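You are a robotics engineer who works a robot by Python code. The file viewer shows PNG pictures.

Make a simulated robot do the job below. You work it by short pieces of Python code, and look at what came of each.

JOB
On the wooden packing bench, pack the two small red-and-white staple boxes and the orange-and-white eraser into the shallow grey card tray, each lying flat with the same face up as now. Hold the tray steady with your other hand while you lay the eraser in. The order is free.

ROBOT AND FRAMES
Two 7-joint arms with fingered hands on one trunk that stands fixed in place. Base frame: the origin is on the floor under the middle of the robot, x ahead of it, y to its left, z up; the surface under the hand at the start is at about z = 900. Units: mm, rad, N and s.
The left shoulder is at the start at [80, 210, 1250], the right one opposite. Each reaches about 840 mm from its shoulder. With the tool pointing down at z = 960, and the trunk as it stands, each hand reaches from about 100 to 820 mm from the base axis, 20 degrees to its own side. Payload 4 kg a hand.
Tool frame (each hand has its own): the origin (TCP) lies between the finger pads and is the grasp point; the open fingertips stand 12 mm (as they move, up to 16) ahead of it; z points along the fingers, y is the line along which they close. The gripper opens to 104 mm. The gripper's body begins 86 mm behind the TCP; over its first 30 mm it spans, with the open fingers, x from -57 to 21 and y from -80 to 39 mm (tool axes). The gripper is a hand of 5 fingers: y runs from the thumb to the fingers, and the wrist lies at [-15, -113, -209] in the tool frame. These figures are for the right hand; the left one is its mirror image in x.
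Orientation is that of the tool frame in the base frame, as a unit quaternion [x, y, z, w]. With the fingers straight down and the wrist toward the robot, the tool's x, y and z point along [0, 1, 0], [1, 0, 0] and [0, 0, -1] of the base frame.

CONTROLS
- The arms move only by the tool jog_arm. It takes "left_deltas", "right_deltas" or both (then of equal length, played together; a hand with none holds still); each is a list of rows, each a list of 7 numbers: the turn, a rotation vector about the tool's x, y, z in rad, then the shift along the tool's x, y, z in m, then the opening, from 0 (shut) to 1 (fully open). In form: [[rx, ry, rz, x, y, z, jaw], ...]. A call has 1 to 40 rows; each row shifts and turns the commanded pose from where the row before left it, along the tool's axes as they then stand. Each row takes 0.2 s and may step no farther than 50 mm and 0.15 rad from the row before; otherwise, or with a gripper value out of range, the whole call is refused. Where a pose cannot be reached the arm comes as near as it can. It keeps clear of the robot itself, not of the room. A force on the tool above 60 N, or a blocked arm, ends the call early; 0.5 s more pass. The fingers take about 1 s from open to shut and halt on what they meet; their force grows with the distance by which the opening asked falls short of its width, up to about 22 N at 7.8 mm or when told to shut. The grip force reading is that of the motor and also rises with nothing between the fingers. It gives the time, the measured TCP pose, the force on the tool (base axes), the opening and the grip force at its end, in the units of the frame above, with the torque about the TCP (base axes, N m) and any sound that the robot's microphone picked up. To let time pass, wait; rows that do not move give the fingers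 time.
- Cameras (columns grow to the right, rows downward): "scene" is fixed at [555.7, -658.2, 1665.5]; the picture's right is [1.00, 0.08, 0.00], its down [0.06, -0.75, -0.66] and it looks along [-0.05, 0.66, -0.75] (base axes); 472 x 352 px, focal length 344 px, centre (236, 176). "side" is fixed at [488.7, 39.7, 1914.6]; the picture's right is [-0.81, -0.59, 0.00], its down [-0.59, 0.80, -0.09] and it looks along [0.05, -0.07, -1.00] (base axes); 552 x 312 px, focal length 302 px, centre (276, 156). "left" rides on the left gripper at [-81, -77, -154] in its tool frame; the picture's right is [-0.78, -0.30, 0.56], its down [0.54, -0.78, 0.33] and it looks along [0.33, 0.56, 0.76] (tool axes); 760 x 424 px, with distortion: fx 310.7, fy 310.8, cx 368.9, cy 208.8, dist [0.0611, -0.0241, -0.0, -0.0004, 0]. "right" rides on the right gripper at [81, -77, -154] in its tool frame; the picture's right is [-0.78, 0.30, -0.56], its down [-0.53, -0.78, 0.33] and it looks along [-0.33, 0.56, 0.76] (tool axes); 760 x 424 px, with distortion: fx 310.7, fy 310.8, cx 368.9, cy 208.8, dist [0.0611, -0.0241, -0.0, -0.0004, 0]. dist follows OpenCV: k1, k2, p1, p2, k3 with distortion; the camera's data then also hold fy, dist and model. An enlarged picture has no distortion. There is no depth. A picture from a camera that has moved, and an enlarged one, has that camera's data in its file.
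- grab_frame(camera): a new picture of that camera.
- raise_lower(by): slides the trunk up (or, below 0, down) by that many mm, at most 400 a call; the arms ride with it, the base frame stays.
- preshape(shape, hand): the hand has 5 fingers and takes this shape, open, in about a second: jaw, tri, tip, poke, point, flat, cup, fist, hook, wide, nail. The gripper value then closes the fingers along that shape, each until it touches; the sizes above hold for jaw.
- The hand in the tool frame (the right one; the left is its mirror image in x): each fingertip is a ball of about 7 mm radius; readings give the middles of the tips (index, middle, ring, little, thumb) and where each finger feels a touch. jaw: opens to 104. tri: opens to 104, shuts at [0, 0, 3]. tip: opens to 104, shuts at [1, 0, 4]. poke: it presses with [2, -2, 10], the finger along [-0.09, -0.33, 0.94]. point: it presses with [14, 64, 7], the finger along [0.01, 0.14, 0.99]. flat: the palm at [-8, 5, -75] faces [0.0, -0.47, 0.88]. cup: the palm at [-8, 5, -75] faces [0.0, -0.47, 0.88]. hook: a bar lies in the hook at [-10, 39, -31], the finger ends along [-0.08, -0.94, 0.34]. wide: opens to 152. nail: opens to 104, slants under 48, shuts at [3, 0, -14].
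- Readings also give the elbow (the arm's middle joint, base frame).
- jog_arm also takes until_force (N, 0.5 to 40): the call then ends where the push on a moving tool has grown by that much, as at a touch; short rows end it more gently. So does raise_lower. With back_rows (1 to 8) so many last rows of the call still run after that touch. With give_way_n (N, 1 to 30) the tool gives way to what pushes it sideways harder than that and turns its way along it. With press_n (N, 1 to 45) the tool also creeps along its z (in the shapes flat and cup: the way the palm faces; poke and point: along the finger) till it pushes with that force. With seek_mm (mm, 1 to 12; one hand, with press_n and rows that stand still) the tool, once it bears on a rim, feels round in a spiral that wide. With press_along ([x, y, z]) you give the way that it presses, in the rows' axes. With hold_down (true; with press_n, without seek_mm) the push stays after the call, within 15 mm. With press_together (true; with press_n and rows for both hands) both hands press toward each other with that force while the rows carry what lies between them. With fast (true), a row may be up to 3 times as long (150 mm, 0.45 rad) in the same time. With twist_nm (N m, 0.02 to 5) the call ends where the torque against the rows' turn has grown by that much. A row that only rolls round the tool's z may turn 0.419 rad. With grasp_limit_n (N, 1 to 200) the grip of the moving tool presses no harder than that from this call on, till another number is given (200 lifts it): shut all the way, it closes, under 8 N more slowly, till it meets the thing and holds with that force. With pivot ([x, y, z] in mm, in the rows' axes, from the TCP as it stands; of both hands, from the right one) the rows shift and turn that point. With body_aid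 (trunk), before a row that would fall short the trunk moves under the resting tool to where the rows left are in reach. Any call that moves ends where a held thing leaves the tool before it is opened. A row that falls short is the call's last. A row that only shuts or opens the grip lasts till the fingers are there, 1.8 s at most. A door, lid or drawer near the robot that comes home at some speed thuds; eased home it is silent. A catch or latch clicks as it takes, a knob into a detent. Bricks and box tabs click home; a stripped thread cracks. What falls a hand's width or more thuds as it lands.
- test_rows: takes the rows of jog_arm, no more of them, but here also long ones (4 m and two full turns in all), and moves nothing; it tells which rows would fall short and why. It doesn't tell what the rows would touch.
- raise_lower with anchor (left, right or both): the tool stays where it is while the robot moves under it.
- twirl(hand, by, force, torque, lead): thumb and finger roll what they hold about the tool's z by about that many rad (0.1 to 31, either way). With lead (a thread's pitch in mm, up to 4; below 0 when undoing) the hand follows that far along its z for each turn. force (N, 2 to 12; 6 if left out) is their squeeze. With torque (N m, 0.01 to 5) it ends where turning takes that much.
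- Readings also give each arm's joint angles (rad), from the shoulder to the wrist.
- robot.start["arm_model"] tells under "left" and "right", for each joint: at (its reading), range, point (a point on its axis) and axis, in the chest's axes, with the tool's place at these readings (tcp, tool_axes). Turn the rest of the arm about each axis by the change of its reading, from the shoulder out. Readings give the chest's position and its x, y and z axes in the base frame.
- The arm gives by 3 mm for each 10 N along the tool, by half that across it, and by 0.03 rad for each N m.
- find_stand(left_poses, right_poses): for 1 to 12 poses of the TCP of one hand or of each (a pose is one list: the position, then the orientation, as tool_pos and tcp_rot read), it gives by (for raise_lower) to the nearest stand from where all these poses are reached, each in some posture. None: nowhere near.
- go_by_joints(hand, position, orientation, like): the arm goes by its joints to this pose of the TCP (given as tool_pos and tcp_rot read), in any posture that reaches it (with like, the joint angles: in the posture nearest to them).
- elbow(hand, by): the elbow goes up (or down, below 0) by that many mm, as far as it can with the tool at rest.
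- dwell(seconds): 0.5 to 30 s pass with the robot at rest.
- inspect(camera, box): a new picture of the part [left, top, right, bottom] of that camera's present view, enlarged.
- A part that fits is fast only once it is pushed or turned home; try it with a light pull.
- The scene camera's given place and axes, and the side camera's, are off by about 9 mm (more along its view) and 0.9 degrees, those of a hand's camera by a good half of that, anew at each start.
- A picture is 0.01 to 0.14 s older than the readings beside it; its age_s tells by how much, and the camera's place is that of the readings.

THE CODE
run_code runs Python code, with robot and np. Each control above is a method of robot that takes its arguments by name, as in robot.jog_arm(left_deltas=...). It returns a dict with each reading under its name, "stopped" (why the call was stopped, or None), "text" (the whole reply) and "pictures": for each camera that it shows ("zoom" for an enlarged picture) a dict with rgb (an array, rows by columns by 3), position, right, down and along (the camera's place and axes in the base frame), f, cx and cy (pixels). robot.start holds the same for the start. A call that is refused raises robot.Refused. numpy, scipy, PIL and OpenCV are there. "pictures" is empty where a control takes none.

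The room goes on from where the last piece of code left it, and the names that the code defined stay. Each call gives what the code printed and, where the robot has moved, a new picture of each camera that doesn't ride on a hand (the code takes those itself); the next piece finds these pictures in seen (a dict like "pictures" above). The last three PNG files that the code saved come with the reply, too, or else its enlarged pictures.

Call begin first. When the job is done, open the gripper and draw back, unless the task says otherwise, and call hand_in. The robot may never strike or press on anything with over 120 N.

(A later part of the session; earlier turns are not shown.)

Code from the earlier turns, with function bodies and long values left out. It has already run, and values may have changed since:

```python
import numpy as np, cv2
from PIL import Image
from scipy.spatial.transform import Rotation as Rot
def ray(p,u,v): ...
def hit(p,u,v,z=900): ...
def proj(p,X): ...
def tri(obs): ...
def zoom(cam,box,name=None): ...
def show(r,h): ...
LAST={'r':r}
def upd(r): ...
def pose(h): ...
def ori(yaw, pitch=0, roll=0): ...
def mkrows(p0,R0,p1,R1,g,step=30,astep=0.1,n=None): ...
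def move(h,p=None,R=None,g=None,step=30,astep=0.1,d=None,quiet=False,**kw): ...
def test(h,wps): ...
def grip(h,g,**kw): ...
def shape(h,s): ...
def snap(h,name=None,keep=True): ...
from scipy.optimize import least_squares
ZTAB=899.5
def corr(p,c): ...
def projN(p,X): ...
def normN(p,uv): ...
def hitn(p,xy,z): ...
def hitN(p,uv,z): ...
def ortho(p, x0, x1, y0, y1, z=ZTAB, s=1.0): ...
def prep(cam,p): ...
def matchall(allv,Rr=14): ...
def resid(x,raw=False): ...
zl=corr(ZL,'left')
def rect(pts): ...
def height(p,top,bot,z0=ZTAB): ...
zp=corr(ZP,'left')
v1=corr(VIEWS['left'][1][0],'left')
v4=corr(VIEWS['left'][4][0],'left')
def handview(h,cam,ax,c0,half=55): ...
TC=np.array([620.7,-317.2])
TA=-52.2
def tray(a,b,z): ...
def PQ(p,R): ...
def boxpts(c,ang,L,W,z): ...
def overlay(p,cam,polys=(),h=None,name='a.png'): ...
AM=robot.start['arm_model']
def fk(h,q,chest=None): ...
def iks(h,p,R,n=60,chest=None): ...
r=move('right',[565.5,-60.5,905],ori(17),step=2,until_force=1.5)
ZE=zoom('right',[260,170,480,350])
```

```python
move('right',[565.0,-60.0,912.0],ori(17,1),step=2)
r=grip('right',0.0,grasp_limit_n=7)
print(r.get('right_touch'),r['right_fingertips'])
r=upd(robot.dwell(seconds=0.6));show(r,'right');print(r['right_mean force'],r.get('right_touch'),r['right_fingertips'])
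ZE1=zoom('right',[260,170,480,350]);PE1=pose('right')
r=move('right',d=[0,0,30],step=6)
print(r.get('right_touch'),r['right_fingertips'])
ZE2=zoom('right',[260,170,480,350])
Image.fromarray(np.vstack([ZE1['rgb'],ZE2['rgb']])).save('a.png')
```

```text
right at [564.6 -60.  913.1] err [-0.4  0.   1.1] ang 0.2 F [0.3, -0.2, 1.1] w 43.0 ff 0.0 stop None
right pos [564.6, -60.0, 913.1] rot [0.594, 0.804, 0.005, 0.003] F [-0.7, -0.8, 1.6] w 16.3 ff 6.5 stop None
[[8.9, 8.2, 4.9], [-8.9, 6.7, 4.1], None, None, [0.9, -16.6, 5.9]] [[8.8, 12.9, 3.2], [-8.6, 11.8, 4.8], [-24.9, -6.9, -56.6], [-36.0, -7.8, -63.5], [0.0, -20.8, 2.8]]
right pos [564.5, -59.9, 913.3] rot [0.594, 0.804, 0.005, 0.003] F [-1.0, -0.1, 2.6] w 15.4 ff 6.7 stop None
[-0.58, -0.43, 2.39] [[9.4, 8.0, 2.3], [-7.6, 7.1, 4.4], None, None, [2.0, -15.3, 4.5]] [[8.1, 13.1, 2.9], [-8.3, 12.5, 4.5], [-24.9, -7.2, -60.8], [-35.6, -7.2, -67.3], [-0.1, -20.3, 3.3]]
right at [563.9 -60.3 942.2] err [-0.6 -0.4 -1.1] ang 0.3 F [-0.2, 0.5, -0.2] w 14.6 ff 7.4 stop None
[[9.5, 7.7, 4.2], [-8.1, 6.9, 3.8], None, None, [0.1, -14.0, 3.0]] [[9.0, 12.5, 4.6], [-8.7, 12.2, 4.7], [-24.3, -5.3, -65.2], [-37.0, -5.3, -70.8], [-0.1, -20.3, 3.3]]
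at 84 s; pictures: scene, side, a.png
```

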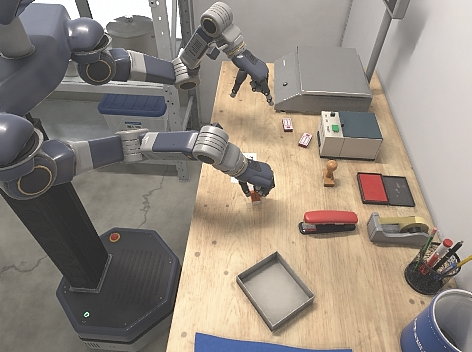

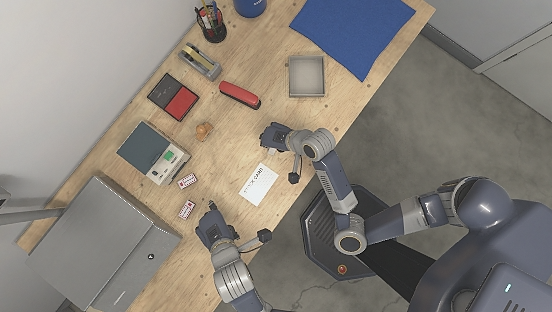

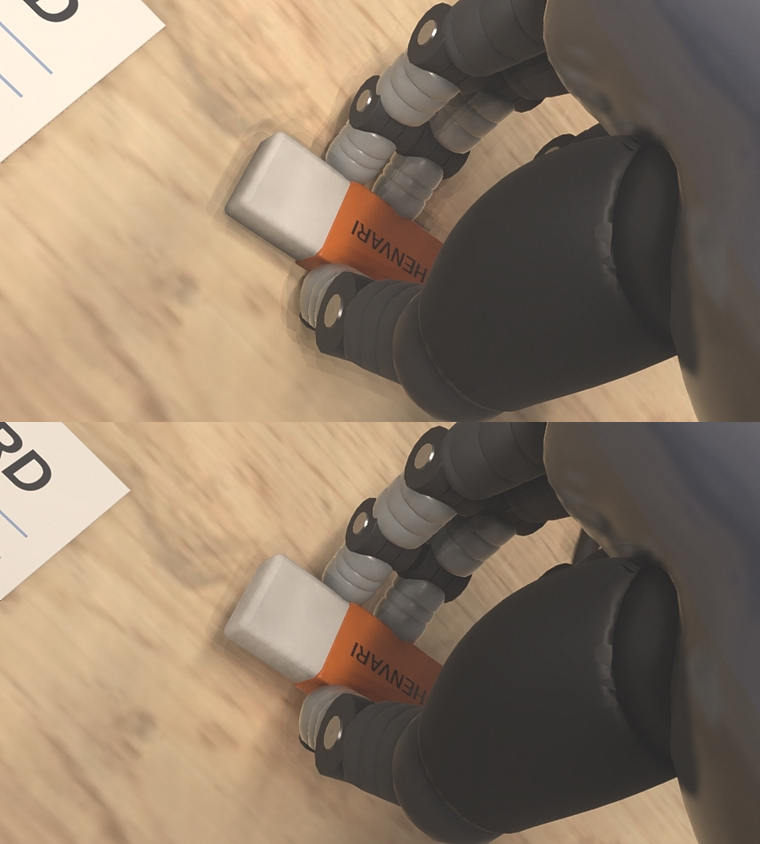

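```python
move('right',d=[0,0,65],step=15)
W=tray(55,-40,1010)
print(test('right',[(W,ori(TA+90,1))]).split('\n')[0])
r=move('right',W,ori(TA+90,1),step=20,astep=0.06)
print(r.get('right_touch'),r['right_elbow'],r['right_joint angles'])
shape('left','tri');grip('left',0.25)
print(test('left',[([560,0,1040],ori(-35,10)),(tray(-67,20,1000),ori(TA,10)),(tray(-67,20,925),ori(TA,10))]))
p=snap('right');
overlay(p,'right',[boxpts(TC,TA,136,118,ZTAB+28)],'right');
```

```text
right at [ 565.1  -60.4 1006.9] err [ 1.2 -0.1 -0.3] ang 0.1 F [-0.5, 0.9, 0.0] w 14.6 ff 6.8 stop None
every row is in reach
right at [ 624.9 -387.2 1008.6] err [ 2.1 -2.  -1.4] ang 0.4 F [-0.1, -0.1, -0.8] w 14.6 ff 7.3 stop None
[[9.0, 7.7, 3.7], [-8.1, 6.4, 4.4], None, None, [0.6, -14.0, 2.4]] [374.7, -234.1, 1120.2] [0.133, 1.499, 1.101, 0.864, -0.504, -1.81, -1.389]
left pos [539.9, 199.7, 1060.9] rot [0.793, 0.609, -0.002, -0.002] F [0.4, 0.4, 0.3] w 27.5 ff 0.0 stop None
every row is in reach
left fingertips at the last pose, as now bent (base frame): [[600.0, -273.0, 925.0], [614.0, -262.0, 925.0], [604.0, -222.0, 979.0], [612.0, -214.0, 984.0], [583.0, -235.0, 919.0]]
at 92 s; pictures: scene, side, a.png
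```

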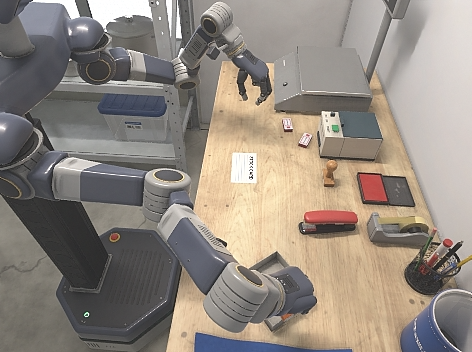

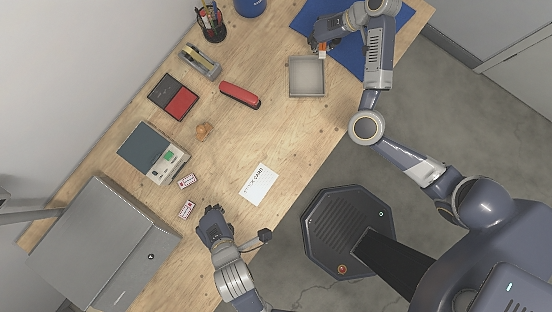

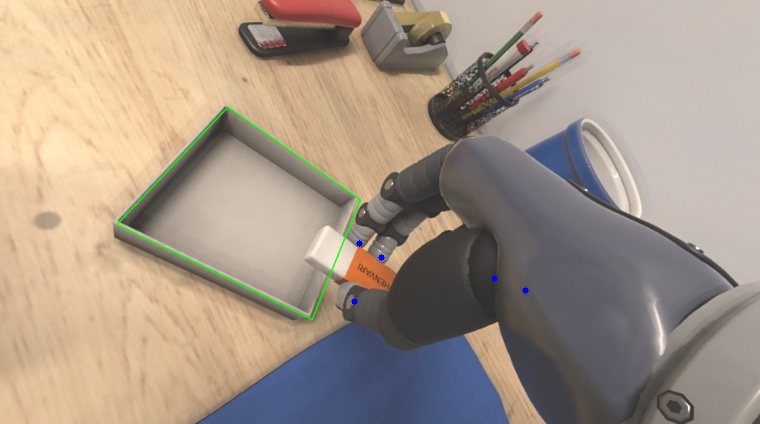

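```python
r=upd(robot.elbow(hand='right',by=-90));show(r,'right');print(r['right_elbow'],r['right_joint angles'],r.get('right_touch'))
move('left',[560,0,1040],ori(-35,10))
r=move('left',tray(-90,20,1000),ori(TA,8),step=20)
print(r['left_elbow'],r['right_elbow'])
p=snap('left');
overlay(p,'left',[boxpts(TC,TA,136,118,ZTAB+28)],'left');
```

```text
right pos [623.5, -387.5, 1009.2] rot [0.441, 0.897, 0.01, 0.004] F [0.6, -0.2, -2.1] w 14.8 ff 7.4 stop None
[341.4, -316.9, 1047.4] [0.408, 1.281, 0.265, 0.862, 0.37, -1.834, -1.026] [[8.6, 8.1, 3.9], [-7.7, 7.1, 4.6], None, None, [0.6, -14.2, 2.6]]
left at [ 561.1    2.  1039.5] err [ 1.1  2.  -0.5] ang 0.2 F [0.5, 0.5, 1.1] w 27.5 ff 0.0 stop None
left at [ 580.7 -234.3 1000.7] err [-0.6 -0.5  0.7] ang 0.4 F [0.1, 0.2, -0.1] w 27.5 ff 0.1 stop None
[358.4, 126.3, 1073.6] [341.4, -316.9, 1047.4]
at 99 s; pictures: scene, side, a.png
```

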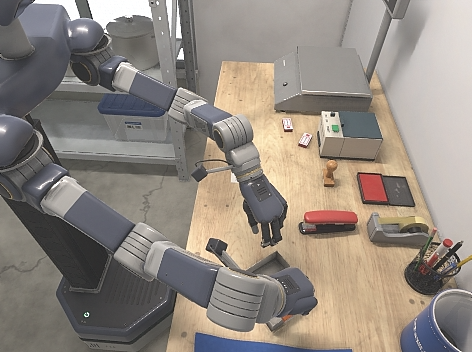

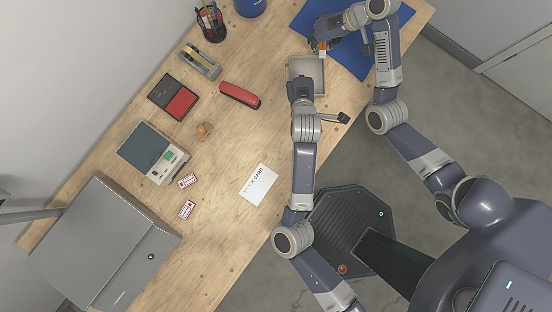

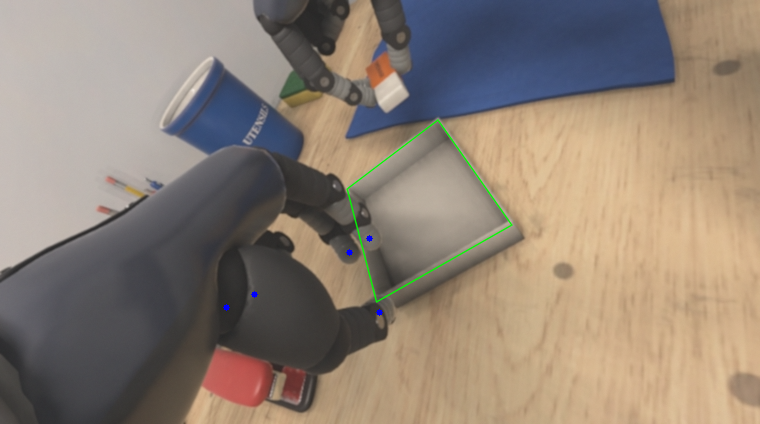

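```python
move('left',tray(-67.5,18,955),ori(TA,8),step=15)
r=move('left',tray(-67.5,18,921),ori(TA,8),step=4,until_force=2.5)
print(r.get('left_touch'),r['left_fingertips'],r['left_joint angles'])
p=snap('left');a=overlay(p,'left',[boxpts(TC,TA,136,118,ZTAB+28)],'left',None)
p=snap('right');b=overlay(p,'right',[boxpts(TC,TA,136,118,ZTAB+28)],'right',None)
Image.fromarray(np.vstack([a,b])).save('a.png')
```

```text
left at [ 592.1 -254.2  954.8] err [-1.5 -1.4 -0.2] ang 0.2 F [0.2, -0.5, 0.3] w 27.5 ff 0.1 stop None
left at [ 593.7 -252.3  921.3] err [0.1 0.5 0.3] ang 0.3 F [-0.2, 0.7, 0.6] w 27.5 ff 0.1 stop None
None [[-8.7, 20.7, 3.4], [8.1, 20.1, 3.8], [24.8, -7.1, -55.9], [36.3, -8.0, -61.2], [0.5, -21.3, 2.6]] [-0.414, 1.276, -0.852, 0.67, 0.817, -0.951, 0.0]
at 103 s; pictures: scene, side, a.png
```

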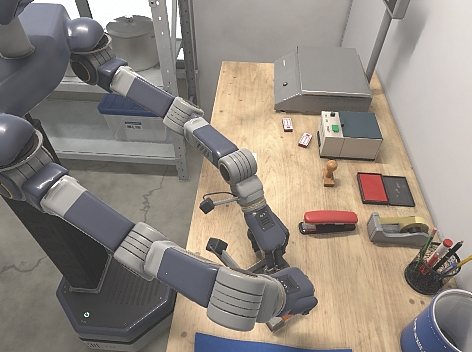

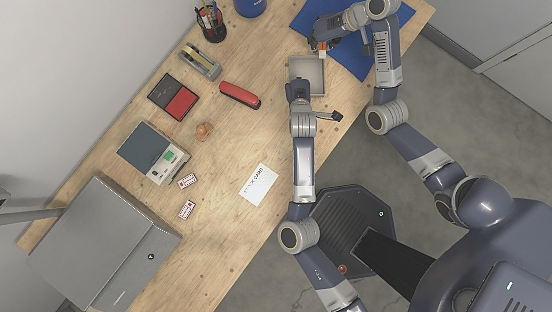

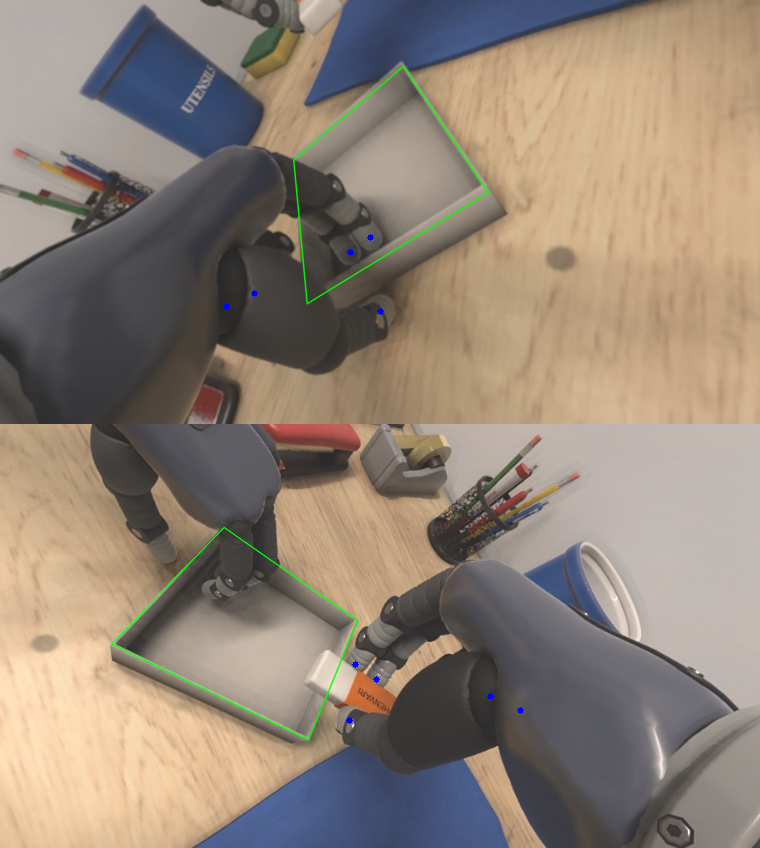

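```python
T0=zoom('right',[90,70,390,340])
r=grip('left',0.12,grasp_limit_n=5);print(r.get('left_touch'),r['left_fingertips'])
r=grip('left',0.0,grasp_limit_n=5);print(r.get('left_touch'),r['left_fingertips'])
r=upd(robot.dwell(seconds=0.8));show(r,'left');print(r['left_mean force'],r['left_moment'],r.get('left_touch'),r['left_fingertips'])
T1=zoom('right',[90,70,390,340])
a=overlay(T0,'right',[boxpts(TC,TA,136,118,ZTAB+28)],None,None);b=overlay(T1,'right',[boxpts(TC,TA,136,118,ZTAB+28)],None,None)
Image.fromarray(np.vstack([a,b])).save('a.png')
```

```text
left pos [593.7, -252.3, 921.8] rot [0.943, 0.325, 0.022, 0.064] F [0.8, 1.0, -0.4] w 11.7 ff 0.2 stop None
None [[-9.2, 13.0, 4.8], [9.3, 13.2, 4.1], [24.8, -7.1, -55.9], [37.2, -7.9, -62.0], [-0.2, -14.0, 2.7]]
left pos [593.7, -252.2, 921.7] rot [0.943, 0.325, 0.022, 0.064] F [-0.7, 0.3, 0.2] w 0.3 ff 5.1 stop None
[[-9.0, 1.6, 4.0], [8.2, 1.8, 2.7], None, None, [0.4, -1.4, 4.1]] [[-9.2, 6.0, 4.7], [7.7, 6.9, 4.0], [25.2, -6.9, -57.4], [35.7, -7.0, -64.0], [-0.7, -6.8, 1.8]]
left pos [593.7, -252.3, 921.6] rot [0.943, 0.325, 0.022, 0.064] F [0.2, 0.6, -0.2] w 0.3 ff 4.8 stop None
[-0.05, 0.17, 0.17] [0.03, -0.02, 0.01] [[-8.2, 2.3, 3.4], [9.2, 1.5, 4.0], None, None, [0.1, -1.1, 4.7]] [[-9.2, 6.0, 4.7], [8.9, 6.9, 4.1], [24.0, -5.6, -63.1], [36.3, -6.9, -68.0], [-0.7, -6.8, 1.8]]
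at 106 s; pictures: scene, side, a.png
```

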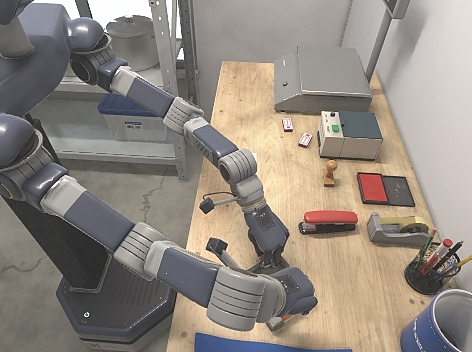

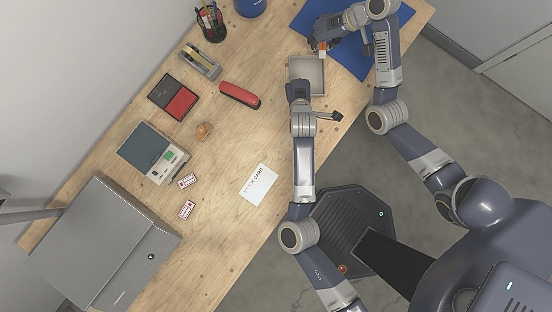

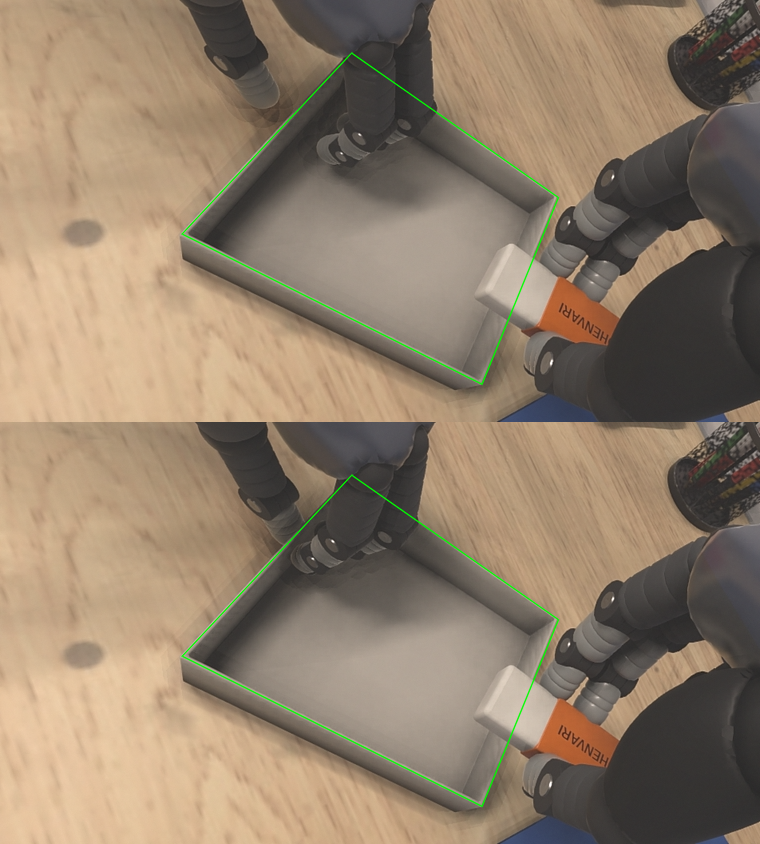

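```python
pa=pose('left')[1].inv().apply([0,0,-1]).tolist()
r=upd(robot.jog_arm(left_deltas=[[0,0,0,0,0,0,0]]*6,press_n=2.5,press_along=pa,hold_down=True));show(r,'left');print(r.get('left_touch'),r.get('left_mean force'));print(r['text'].split('\n')[-1])
r=move('right',tray(24,3,985),ori(TA+90,1),step=12)
show(r,'left');print(r.get('left_touch'),r.get('right_touch'),r['right_elbow'])
r=move('right',tray(24,3,950),ori(TA+90,1),step=6,until_force=3)
show(r,'left');print(r.get('left_touch'),r.get('right_touch'))
polys=[boxpts(TC,TA,136,118,ZTAB+28),boxpts(tray(24,0,0),TA,61,21.5,ZTAB+2)]
a=overlay(snap('left'),'left',polys,'left',None);b=overlay(snap('right'),'right',polys,'right',None)
Image.fromarray(np.vstack([a,b])).save('a.png')
```

```text
left pos [594.0, -252.3, 921.1] rot [0.944, 0.322, 0.022, 0.066] F [-0.8, 1.2, 2.5] w 0.3 ff 5.0 stop None
[[-8.3, 1.6, 2.9], [9.3, 1.6, 2.5], None, None, [0.1, -0.9, 3.9]] [-0.39, 0.26, 2.06]
chest axes: [[1.0, 0.0, -0.0032], [0.0, 1.0, 0.0014], [0.0032, -0.0014, 1.0]]
right at [ 638.1 -332.3  984.7] err [ 0.3  2.  -0.3] ang 0.5 F [-0.2, 0.3, 0.1] w 15.0 ff 7.4 stop None
left pos [594.0, -252.3, 921.0] rot [0.944, 0.323, 0.022, 0.064] F [0.5, 0.2, 3.0] w 0.3 ff 5.2 stop None
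[[-8.3, 2.5, 3.2], [8.7, 2.0, 3.3], None, None, [1.0, -1.4, 4.4]] [[8.5, 7.6, 4.4], [-7.3, 6.2, 4.1], None, None, [-0.3, -15.0, 3.2]] [341.0, -284.7, 1021.1]
right at [ 637.7 -335.6  950.4] err [-0.1 -1.3  0.4] ang 0.5 F [0.6, 0.6, -1.0] w 15.0 ff 6.9 stop None
left pos [594.0, -252.4, 921.0] rot [0.944, 0.323, 0.022, 0.064] F [0.5, 0.1, 3.8] w 0.3 ff 5.0 stop None
[[-8.9, 1.9, 3.1], [9.3, 2.6, 2.4], None, None, [0.4, -1.0, 3.8]] [[8.9, 7.8, 3.6], [-8.0, 7.0, 4.2], None, None, [0.8, -15.3, 2.6]]
at 112 s; pictures: scene, side, a.png
```

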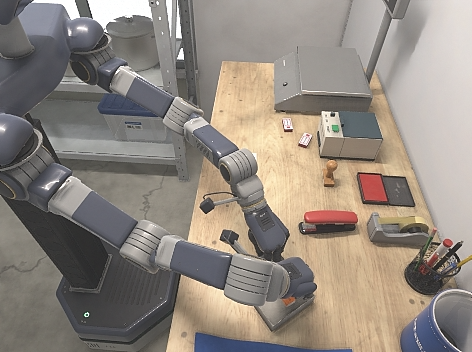

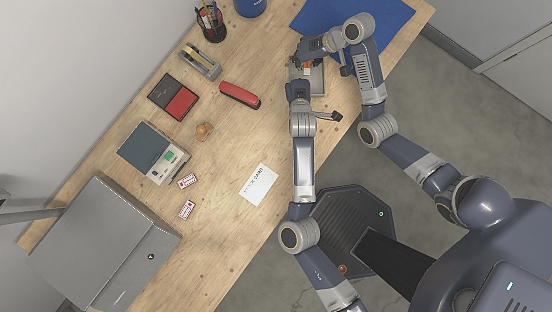

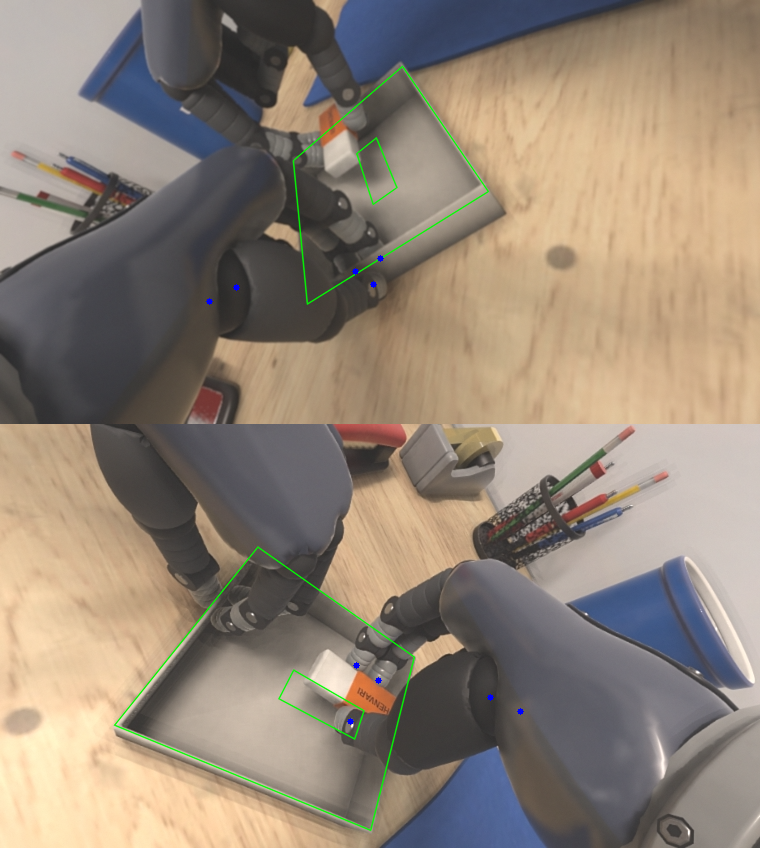

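```python
move('right',tray(23,3.5,925),ori(TA+90,1),step=5,until_force=3)
r=move('right',tray(23,3.5,910),ori(TA+90,1),step=1.2,until_force=2)
r=upd(robot.dwell(seconds=0.6));show(r,'right');print(r['right_mean force'],r.get('right_touch'));show(r,'left');print(r['left_mean force'],r.get('left_touch'))
a=zoom('left',[280,60,510,290])['rgb'];b=zoom('right',[200,170,480,400])['rgb']
Image.fromarray(np.vstack([a,b])).save('a.png')
```

```text
right at [ 636.3 -331.3  924.8] err [-1.3  1.9 -0.2] ang 0.2 F [-0.3, -0.7, -0.1] w 14.6 ff 6.4 stop None
right at [ 637.1 -333.4  916.3] err [-0.5 -0.2  6.3] ang 0.3 F [-0.2, -0.6, 0.1] w 14.6 ff 7.3 stop stopped in row 10 (right hand): the force on the tool changed by as much as was asked; the commanded pose now lies on the row's line, as far along as the tool got
right pos [637.1, -333.4, 916.4] rot [0.438, 0.899, 0.007, 0.005] F [0.4, -0.2, 1.3] w 14.6 ff 7.3 stop None
[-0.17, -0.4, 0.17] [[8.8, 8.2, 3.1], [-9.3, 7.1, 5.3], None, None, [0.0, -15.5, 4.3]]
left pos [593.9, -252.2, 921.1] rot [0.944, 0.323, 0.022, 0.064] F [-0.5, -0.1, 3.4] w 0.3 ff 5.3 stop None
[-0.53, 0.42, 2.83] [[-9.7, 2.5, 3.5], [8.4, 2.8, 3.1], None, None, [0.0, -0.9, 4.1]]
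at 116 s; pictures: scene, side, a.png
```

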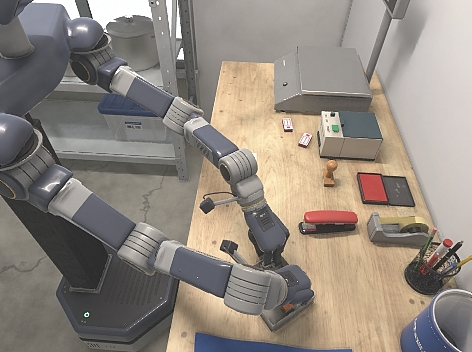

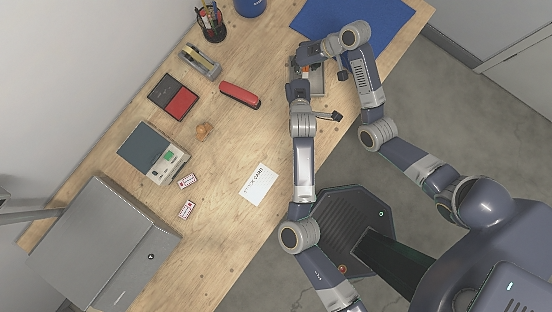

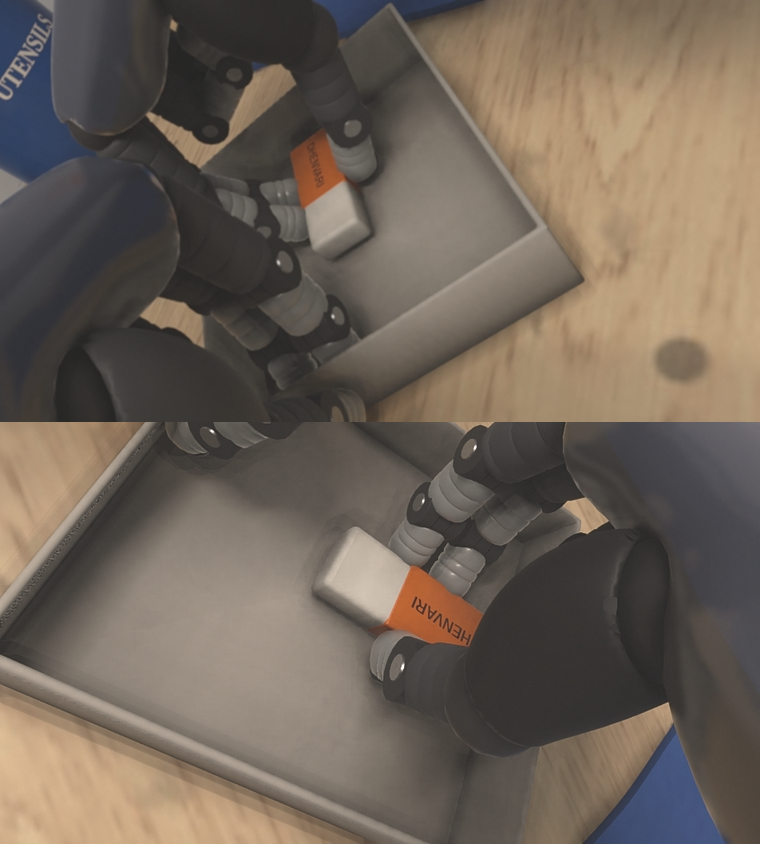

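```python
move('right',d=[0,0,-0.8],step=1)
r=upd(robot.dwell(seconds=0.5));print(r['right_mean force'],r['right_tool_pos'])
r=grip('right',0.33);print(r.get('right_touch'),r['right_fingertips'])
r=upd(robot.dwell(seconds=0.8));show(r,'left');print(r.get('left_touch'),r.get('right_touch'))
move('right',d=[0,0,40],step=6)
r=move('right',tray(45,-20,1010),step=15)
r=upd(robot.dwell(seconds=1.0));show(r,'left');print(r.get('left_touch'))
polys=[boxpts(TC,TA,136,118,ZTAB+28),boxpts(tray(23,0,0),TA,61,21.5,ZTAB+14)]
a=overlay(zoom('left',[280,60,510,290]),'left',polys,None,None);b=overlay(zoom('right',[90,70,390,340]),'right',polys,None,None)
Image.fromarray(np.vstack([a,b])).save('a.png')
```

```text
right at [ 637.1 -333.4  916.2] err [0.  0.  0.6] ang 0.0 F [-1.2, -0.2, 1.4] w 14.6 ff 7.3 stop None
[0.13, -0.11, 1.92] [637.0, -333.4, 916.2]
right pos [636.7, -333.6, 915.8] rot [0.438, 0.899, 0.007, 0.004] F [-0.7, 0.0, 0.0] w 36.2 ff 7.2 stop None
None [[8.7, 22.0, 4.4], [-9.5, 23.5, 3.1], [-25.3, -7.2, -55.6], [-36.0, -8.3, -63.5], [0.3, -26.4, 3.8]]
left pos [593.9, -252.3, 921.0] rot [0.944, 0.323, 0.022, 0.064] F [-1.0, 0.6, 2.3] w 0.3 ff 4.6 stop None
[[-9.7, 1.3, 3.2], [8.8, 2.0, 2.6], None, None, [-0.1, -0.6, 4.0]] [None, [-9.5, 50.5, -15.0], None, None, [3.7, -29.4, 12.3]]
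right at [ 638.6 -333.1  956.6] err [1.6 0.3 0.8] ang 0.0 F [0.4, 0.3, 0.4] w 34.5 ff 0.1 stop None
right at [ 630.6 -364.5 1009. ] err [-1.9  0.5 -1. ] ang 0.1 F [-0.2, -0.4, -0.5] w 34.5 ff 0.1 stop None
left pos [593.9, -252.2, 920.9] rot [0.944, 0.323, 0.022, 0.064] F [0.4, 0.4, 2.4] w 0.3 ff 5.2 stop None
[[-9.0, 1.7, 2.5], [9.2, 2.1, 3.1], None, None, [0.2, -1.0, 4.6]]
at 124 s; pictures: scene, side, a.png
```

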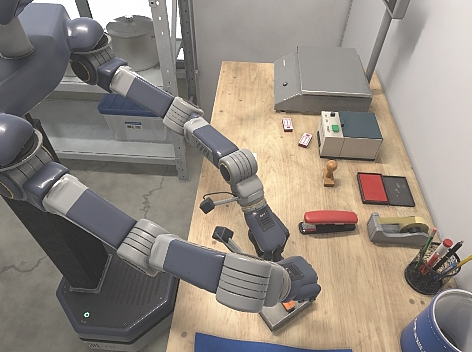

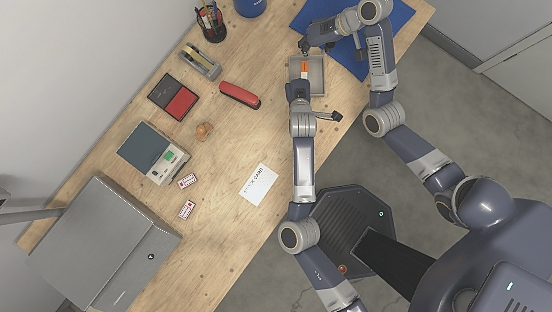

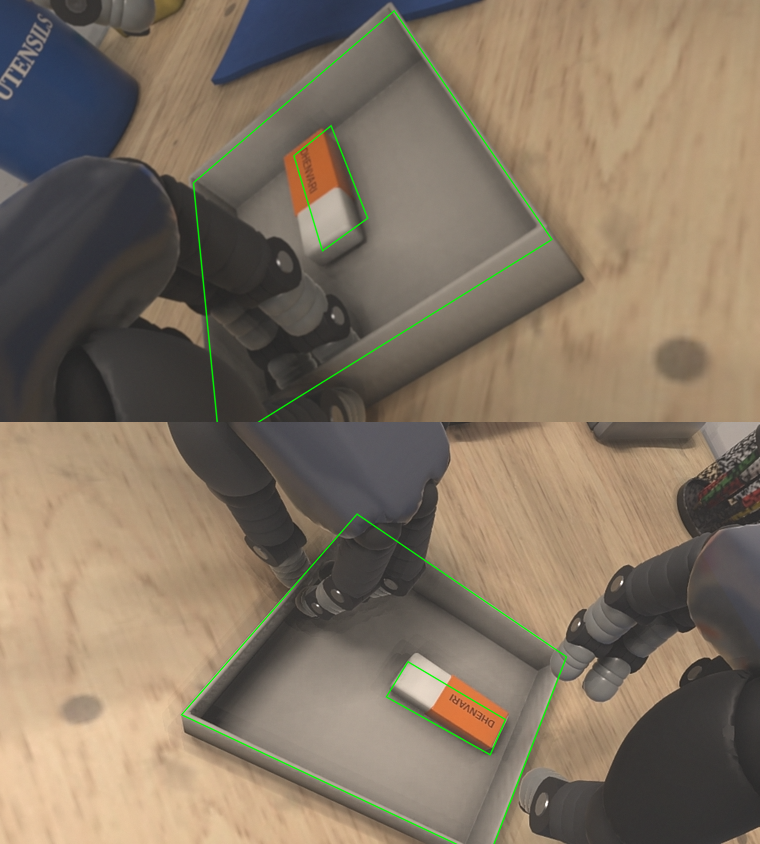

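```python
r=grip('left',0.25);print(r.get('left_touch'),r['left_fingertips'])
r=move('left',d=[0,0,35],step=6)
move('left',tray(-100,20,1000),step=15)
ZA=zoom('left',[310,90,570,330]);ZB=zoom('right',[90,70,390,370])
Image.fromarray(ZA['rgb']).save('a.png');Image.fromarray(ZB['rgb']).save('b.png')
```

```text
left pos [594.1, -251.3, 918.6] rot [0.944, 0.323, 0.022, 0.064] F [-0.1, 0.1, -1.0] w 25.0 ff 0.1 stop None
None [[-9.5, 19.9, 4.1], [9.0, 19.7, 4.2], [25.2, -8.5, -55.6], [35.7, -7.9, -61.7], [-0.5, -21.1, 3.2]]
left at [ 594.1 -251.   953.7] err [0.  0.3 0.1] ang 0.0 F [0.2, 0.5, 0.5] w 25.0 ff 0.0 stop None
left at [ 574.6 -227.5  999.3] err [-0.6 -1.6 -0.7] ang 0.2 F [0.6, 0.4, 0.4] w 25.0 ff 0.0 stop None
at 128 s; pictures: scene, side, a.png, b.png
```

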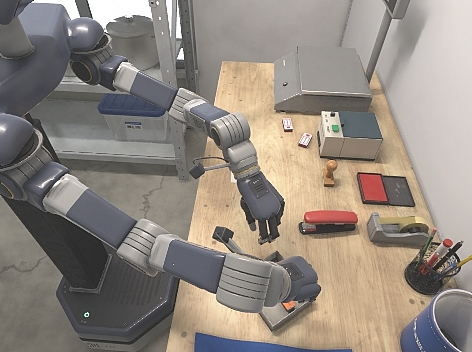

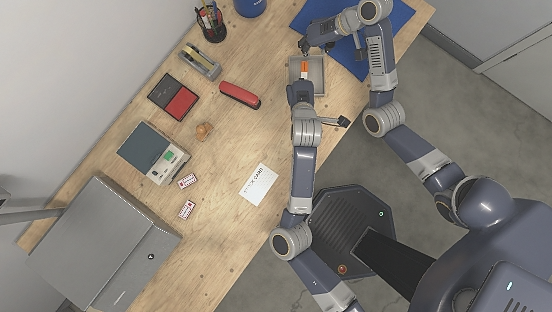

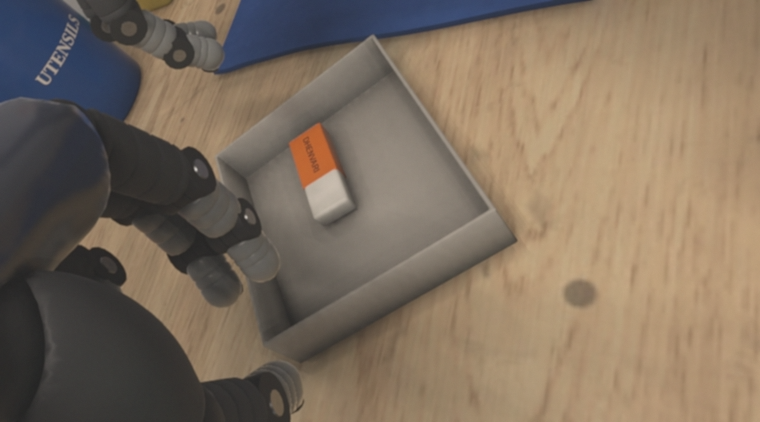

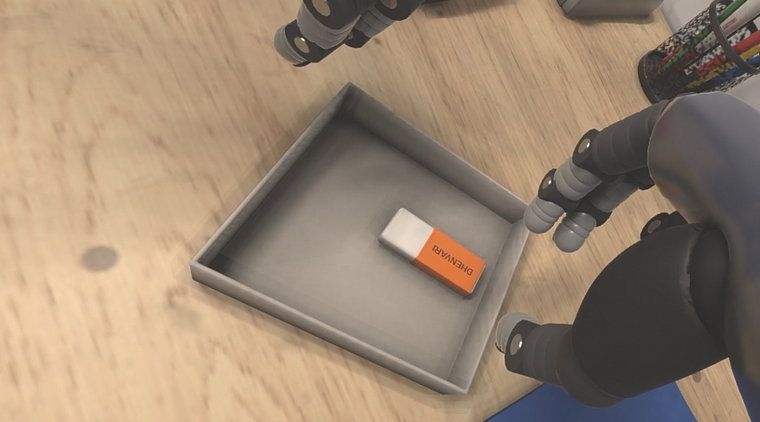

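```python
za=corr(ZA,'left');zb=corr(ZB,'right')
print('C4',tri([(za,495,209),(zb,190,262)]),'C3',tri([(za,374,35),(zb,466,393)]),'C1',tri([(za,264,343),(zb,350,82)]))
def toab(X):
    t=np.radians(TA);d=np.array(X[:2])-TC;return np.array([d@[np.cos(t),np.sin(t)],d@[-np.sin(t),np.cos(t)]])
print('right',[toab(hit(zb,u,v,930)) for u,v in [(190,262),(466,393),(350,82)]])
print('left',[toab(hit(za,u,v,930)) for u,v in [(495,209),(374,35),(264,343),(217,157)]])
print('eraser r',[toab(hit(zb,u,v,914)) for u,v in [(402,207),(485,262),(470,291),(380,235)]])
print('eraser l',[toab(hit(za,u,v,914)) for u,v in [(290,143),(319,123),(349,200),(316,218)]])
move('left',[560,0,1040],ori(-30,5))
move('left',[600,250,1040],ori(5))
ZC=zoom('left',[200,60,520,320],'a.png')
ZD=zoom('scene',[260,35,390,165],'b.png')
ZF=zoom('side',[90,150,230,290],'c.png')
```

```text
C4 (array([ 532.5, -300.5,  933.7]), [np.float64(0.002775128483160562), np.float64(0.00277512848308372)]) C3 (array([ 612.9, -404.8,  934. ]), [np.float64(0.06303653721843168), np.float64(0.06303653721846324)]) C1 (array([ 624.1, -230.3,  933.8]), [np.float64(0.412946853089064), np.float64(0.4129468530890958)])
right [array([-67.8, -58.9]), array([ 66.2, -59.2]), array([-67.2,  58. ])]
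left [array([-65. , -59.5]), array([ 69.6, -59.8]), array([-64.1,  58.5]), array([68. , 57.7])]
eraser r [array([-6.6, 17.4]), array([53. , 14.7]), array([51.7, -6. ]), array([-8.8, -3.5])]
eraser l [array([56., 15.]), array([55.1, -6.4]), array([-6.7, -3.3]), array([-4.6, 17.2])]
left at [ 558.8    1.5 1041. ] err [-1.2  1.5  1. ] ang 0.2 F [0.3, -0.5, 0.0] w 25.0 ff 0.0 stop None
left at [ 600.   249.9 1040.9] err [ 0.  -0.1  0.9] ang 0.2 F [-0.2, -0.5, 1.1] w 25.0 ff 0.1 stop None
at 134 s; pictures: scene, side, a.png, b.png, c.png
```

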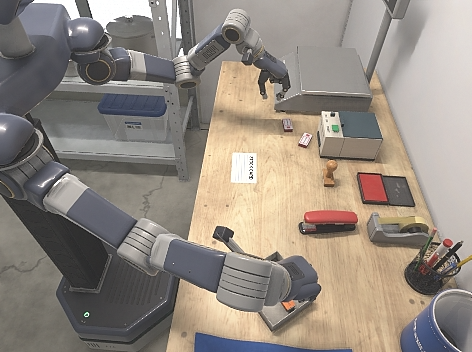

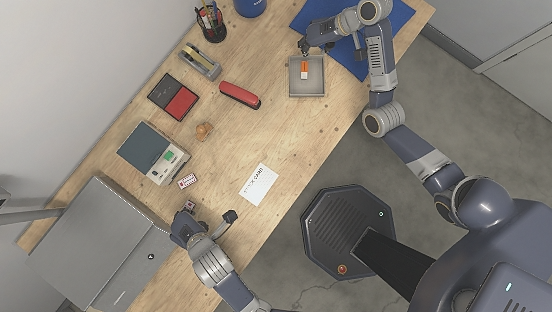

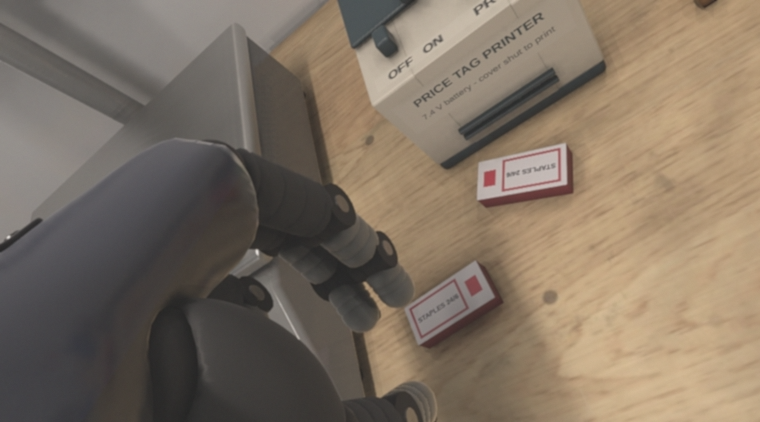

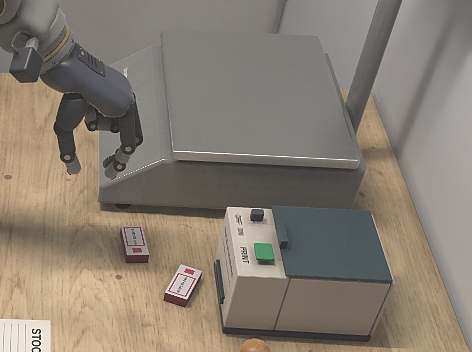

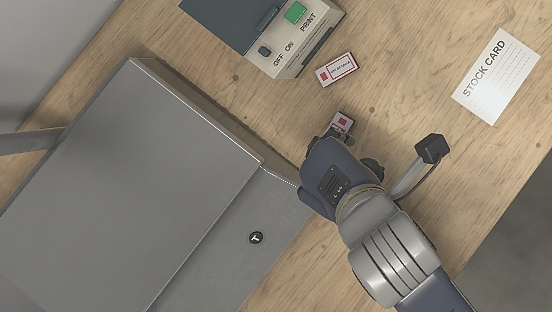

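```python
zc=corr(ZC,'left')
print('platter near',tri([(zc,258,249),(zp,256,331)]),tri([(zc,258,249),(zp,256,331),(ZD,172,153),(ZF,262,163)]))
print('platter far',tri([(zc,238,22),(v1,291,79),(v4,323,13)]))
print('front top corner',tri([(ZD,101,187),(v1,378,276),(v4,333,244)]))
print('A');rect([hit(zc,u,v,ZTAB+14) for u,v in [(478,162),(566,143),(568,183),(477,200)]])
print('B');rect([hit(zc,u,v,ZTAB+14) for u,v in [(404,308),(474,261),(494,296),(418,344)]])
print(height(zc,(568,183),(574,193)),height(zc,(477,200),(486,207)),height(zc,(494,296),(503,303)),height(zc,(418,344),(429,348)))
print('A corner tri',tri([(zc,477,200),(zp,427,265),(zl,340,162)]),tri([(zc,566,143),(zp,490,202),(zl,464,68)]))
print('printer top corner',tri([(zc,373,107),(zp,325,195)]),'slot',tri([(zc,459,130),(zp,395,212)]))
```

```text
platter near (array([ 702.4,  339.2, 1003.7]), [np.float64(4.153068558407322), np.float64(4.153068558407155)]) (array([708.8, 346.1, 989.6]), [np.float64(9.829432050586252), np.float64(3.419327504975545), np.float64(18.81362701850939), np.float64(9.168522395014172)])
platter far (array([ 917.2,  335.6, 1007.8]), [np.float64(1.1824377726456037), np.float64(0.6237453218523287), np.float64(0.6604620162097818)])
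front top corner (array([621.3, 349.3, 921.9]), [np.float64(11.409151380912029), np.float64(5.730646763573875), np.float64(5.716408387767565)])
A
  c [722.8 203.5 913.5] L 58.3 @-112.7  W 27.5 @158.5
B
  c [666.  278.2 913.5] L 57.1 @-83.5  W 27.1 @-172.6
(np.float64(13.6), np.float64(1.1)) (np.float64(13.0), np.float64(0.8)) (np.float64(14.4), np.float64(1.4)) (np.float64(13.6), np.float64(0.3))
A corner tri (array([719.6, 234.8, 914.6]), [np.float64(0.6920295562503989), np.float64(0.32846584608582613), np.float64(0.7358236685979523)]) (array([726.1, 171.5, 910.5]), [np.float64(0.30884212941845246), np.float64(0.33409361483602623), np.float64(0.63503571781137)])
printer top corner (array([762.8, 251.9, 991.1]), [np.float64(0.153993263913456), np.float64(0.15399326391316714)]) slot (array([763. , 224.1, 932.5]), [np.float64(0.14280117173952128), np.float64(0.14280117173978316)])
at 134 s; pictures: none, as the robot has not moved
```

```python
shape('left','tip');grip('left',0.42)
BB=np.array([666.0,278.2]);RB=ori(6.5,0,15)
def tcp_for(c,R,zball): return np.array([c[0],c[1],zball])-R.apply([0,0,3.8])
print(test('left',[(tcp_for(BB,RB,980),RB),(tcp_for(BB,RB,907),RB)]))
move('left',tcp_for(BB,RB,1010),RB,step=20)
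r=move('left',tcp_for(BB,RB,945),RB,step=10,until_force=3)
print(r['left_elbow'])
a=overlay(zoom('left',[260,150,500,360]),'left',[boxpts(BB,96.5,57,27,ZTAB+13.5)],'left',None)
Image.fromarray(a).save('a.png')
zoom('side',[110,160,250,280],'b.png');
```

```text
left pos [600.0, 249.8, 1040.8] rot [0.675, 0.737, 0.001, -0.001] F [0.0, 0.4, 0.3] w 42.3 ff 0.1 stop None
every row is in reach
left fingertips at the last pose, as now bent (base frame): [[694.0, 281.0, 907.0], [663.0, 273.0, 958.0], [658.0, 286.0, 970.0], [656.0, 295.0, 979.0], [637.0, 274.0, 907.0]]
left at [ 667.5  276.8 1014.1] err [ 1.4 -0.4  0.4] ang 0.4 F [-0.6, -0.4, 0.1] w 41.9 ff 0.0 stop None
left at [665.6 277.4 947.1] err [-0.5  0.2 -1.6] ang 0.3 F [-0.1, -0.5, 0.4] w 41.9 ff 0.0 stop None
[313.3, 350.5, 1024.4]
at 141 s; pictures: scene, side, a.png, b.png
```

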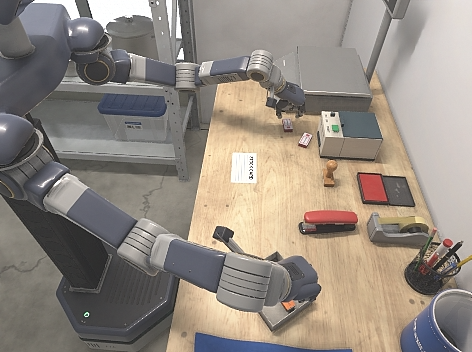

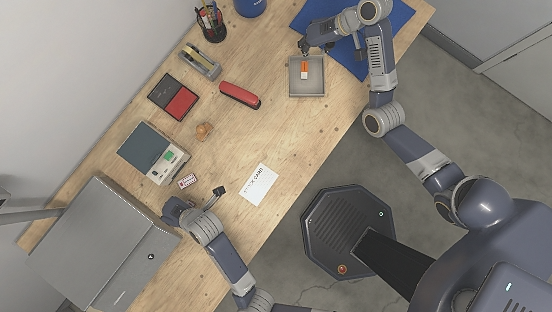

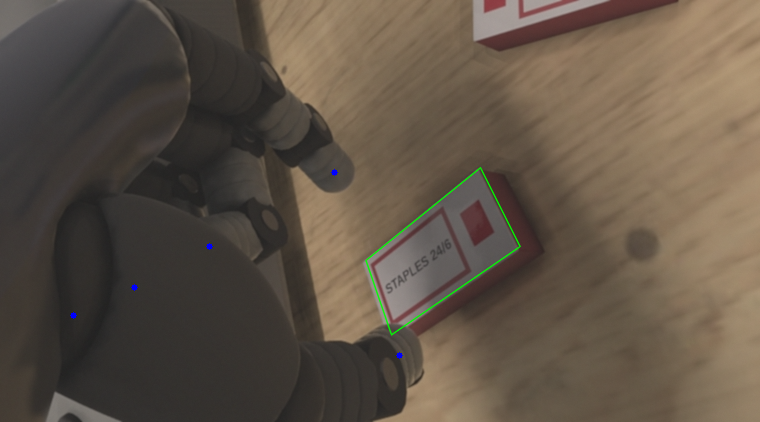

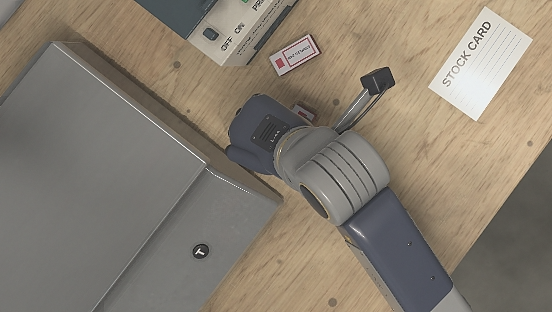

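```python
move('left',tcp_for(BB,RB,920),RB,step=5,until_force=2.5)
r=move('left',tcp_for(BB,RB,902),RB,step=1.5,until_force=1.5)
print(r.get('left_touch'),r['left_fingertips'])
a=overlay(zoom('left',[260,150,500,360]),'left',[boxpts(BB,96.5,57,27,ZTAB+13.5)],'left','a.png')
```

```text
left at [665.3 277.2 925.1] err [-0.8 -0.   1.4] ang 0.1 F [1.1, 0.3, -0.9] w 41.9 ff 0.1 stop None
left at [666.1 277.  913.2] err [-0.  -0.2  7.5] ang 0.1 F [-0.2, 0.1, 0.5] w 43.5 ff 0.1 stop stopped in row 10 (left hand): the force on the tool changed by as much as was asked; the commanded pose now lies on the row's line, as far along as the tool got
None [[-0.3, 28.5, 3.7], [9.2, -3.8, -47.6], [25.5, -6.8, -55.1], [36.8, -8.8, -62.3], [-0.7, -30.2, 2.7]]
at 144 s; pictures: scene, side, a.png
```

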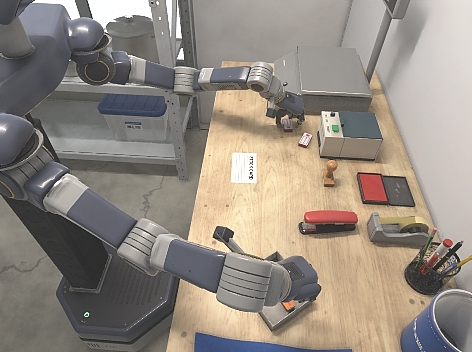

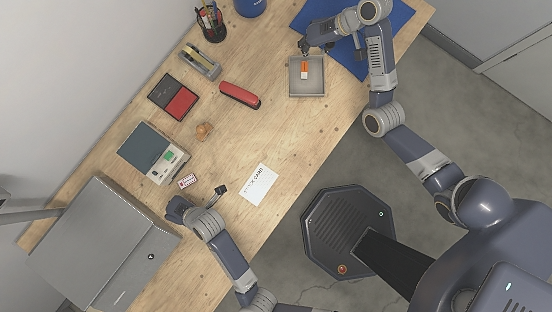

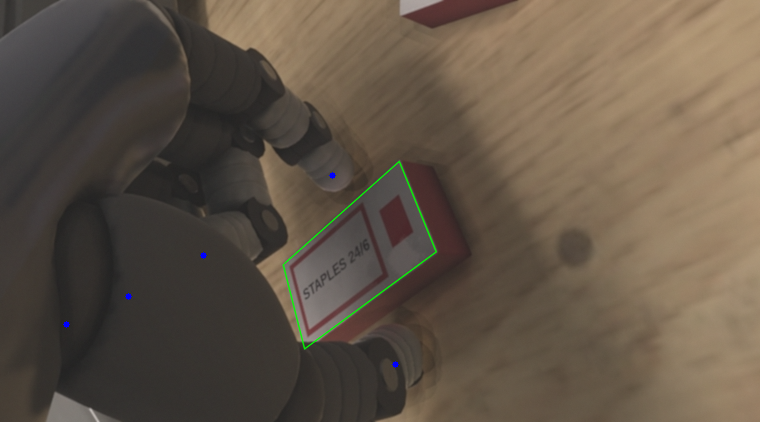

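```python
move('left',d=[0,0,-0.6],step=1)
r=grip('left',0.0,grasp_limit_n=6)
r=upd(robot.dwell(seconds=0.6));show(r,'left');print(r['left_mean force'],r.get('left_touch'),r['left_fingertips'])
B1=zoom('left',[260,150,500,360]);PB1=pose('left')
r=move('left',d=[0,0,25],step=5)
r=upd(robot.dwell(seconds=0.8));show(r,'left');print(r['left_mean force'],r.get('left_touch'),r['left_fingertips'])
B2=zoom('left',[260,150,500,360])
Image.fromarray(np.vstack([B1['rgb'],B2['rgb']])).save('a.png')
```

```text
left at [666.7 275.7 912.7] err [ 0.6 -1.3  0.1] ang 0.0 F [0.2, -0.9, 1.6] w 43.6 ff 0.0 stop None
left pos [666.6, 275.7, 913.0] rot [0.659, 0.74, 0.087, -0.098] F [0.6, -0.5, 1.6] w 29.4 ff 0.0 stop None
left pos [666.9, 275.8, 912.8] rot [0.659, 0.74, 0.087, -0.097] F [0.9, -0.4, 0.9] w 24.2 ff 5.3 stop None
[0.41, -0.09, 2.22] [[-0.9, 15.7, 5.8], None, None, None, [0.7, -12.5, 3.1]] [[0.7, 19.2, 4.1], [8.5, -3.8, -49.2], [25.2, -7.6, -57.4], [35.5, -7.6, -63.0], [0.5, -19.3, 2.8]]
left at [665.8 276.4 936.2] err [-1.1  0.6 -1.6] ang 0.1 F [-0.2, -0.5, -0.4] w 24.5 ff 2.8 stop None
left pos [666.5, 277.3, 937.7] rot [0.659, 0.74, 0.087, -0.098] F [0.0, 0.7, -0.9] w 24.5 ff 2.8 stop None
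[-0.21, 0.09, -0.03] [[0.6, 13.6, 3.7], None, None, None, [-0.3, -13.8, 3.1]] [[0.7, 19.2, 4.1], [9.1, -3.9, -53.5], [24.4, -7.1, -60.5], [36.0, -6.8, -66.7], [-0.4, -20.0, 3.4]]
at 148 s; pictures: scene, side, a.png
```

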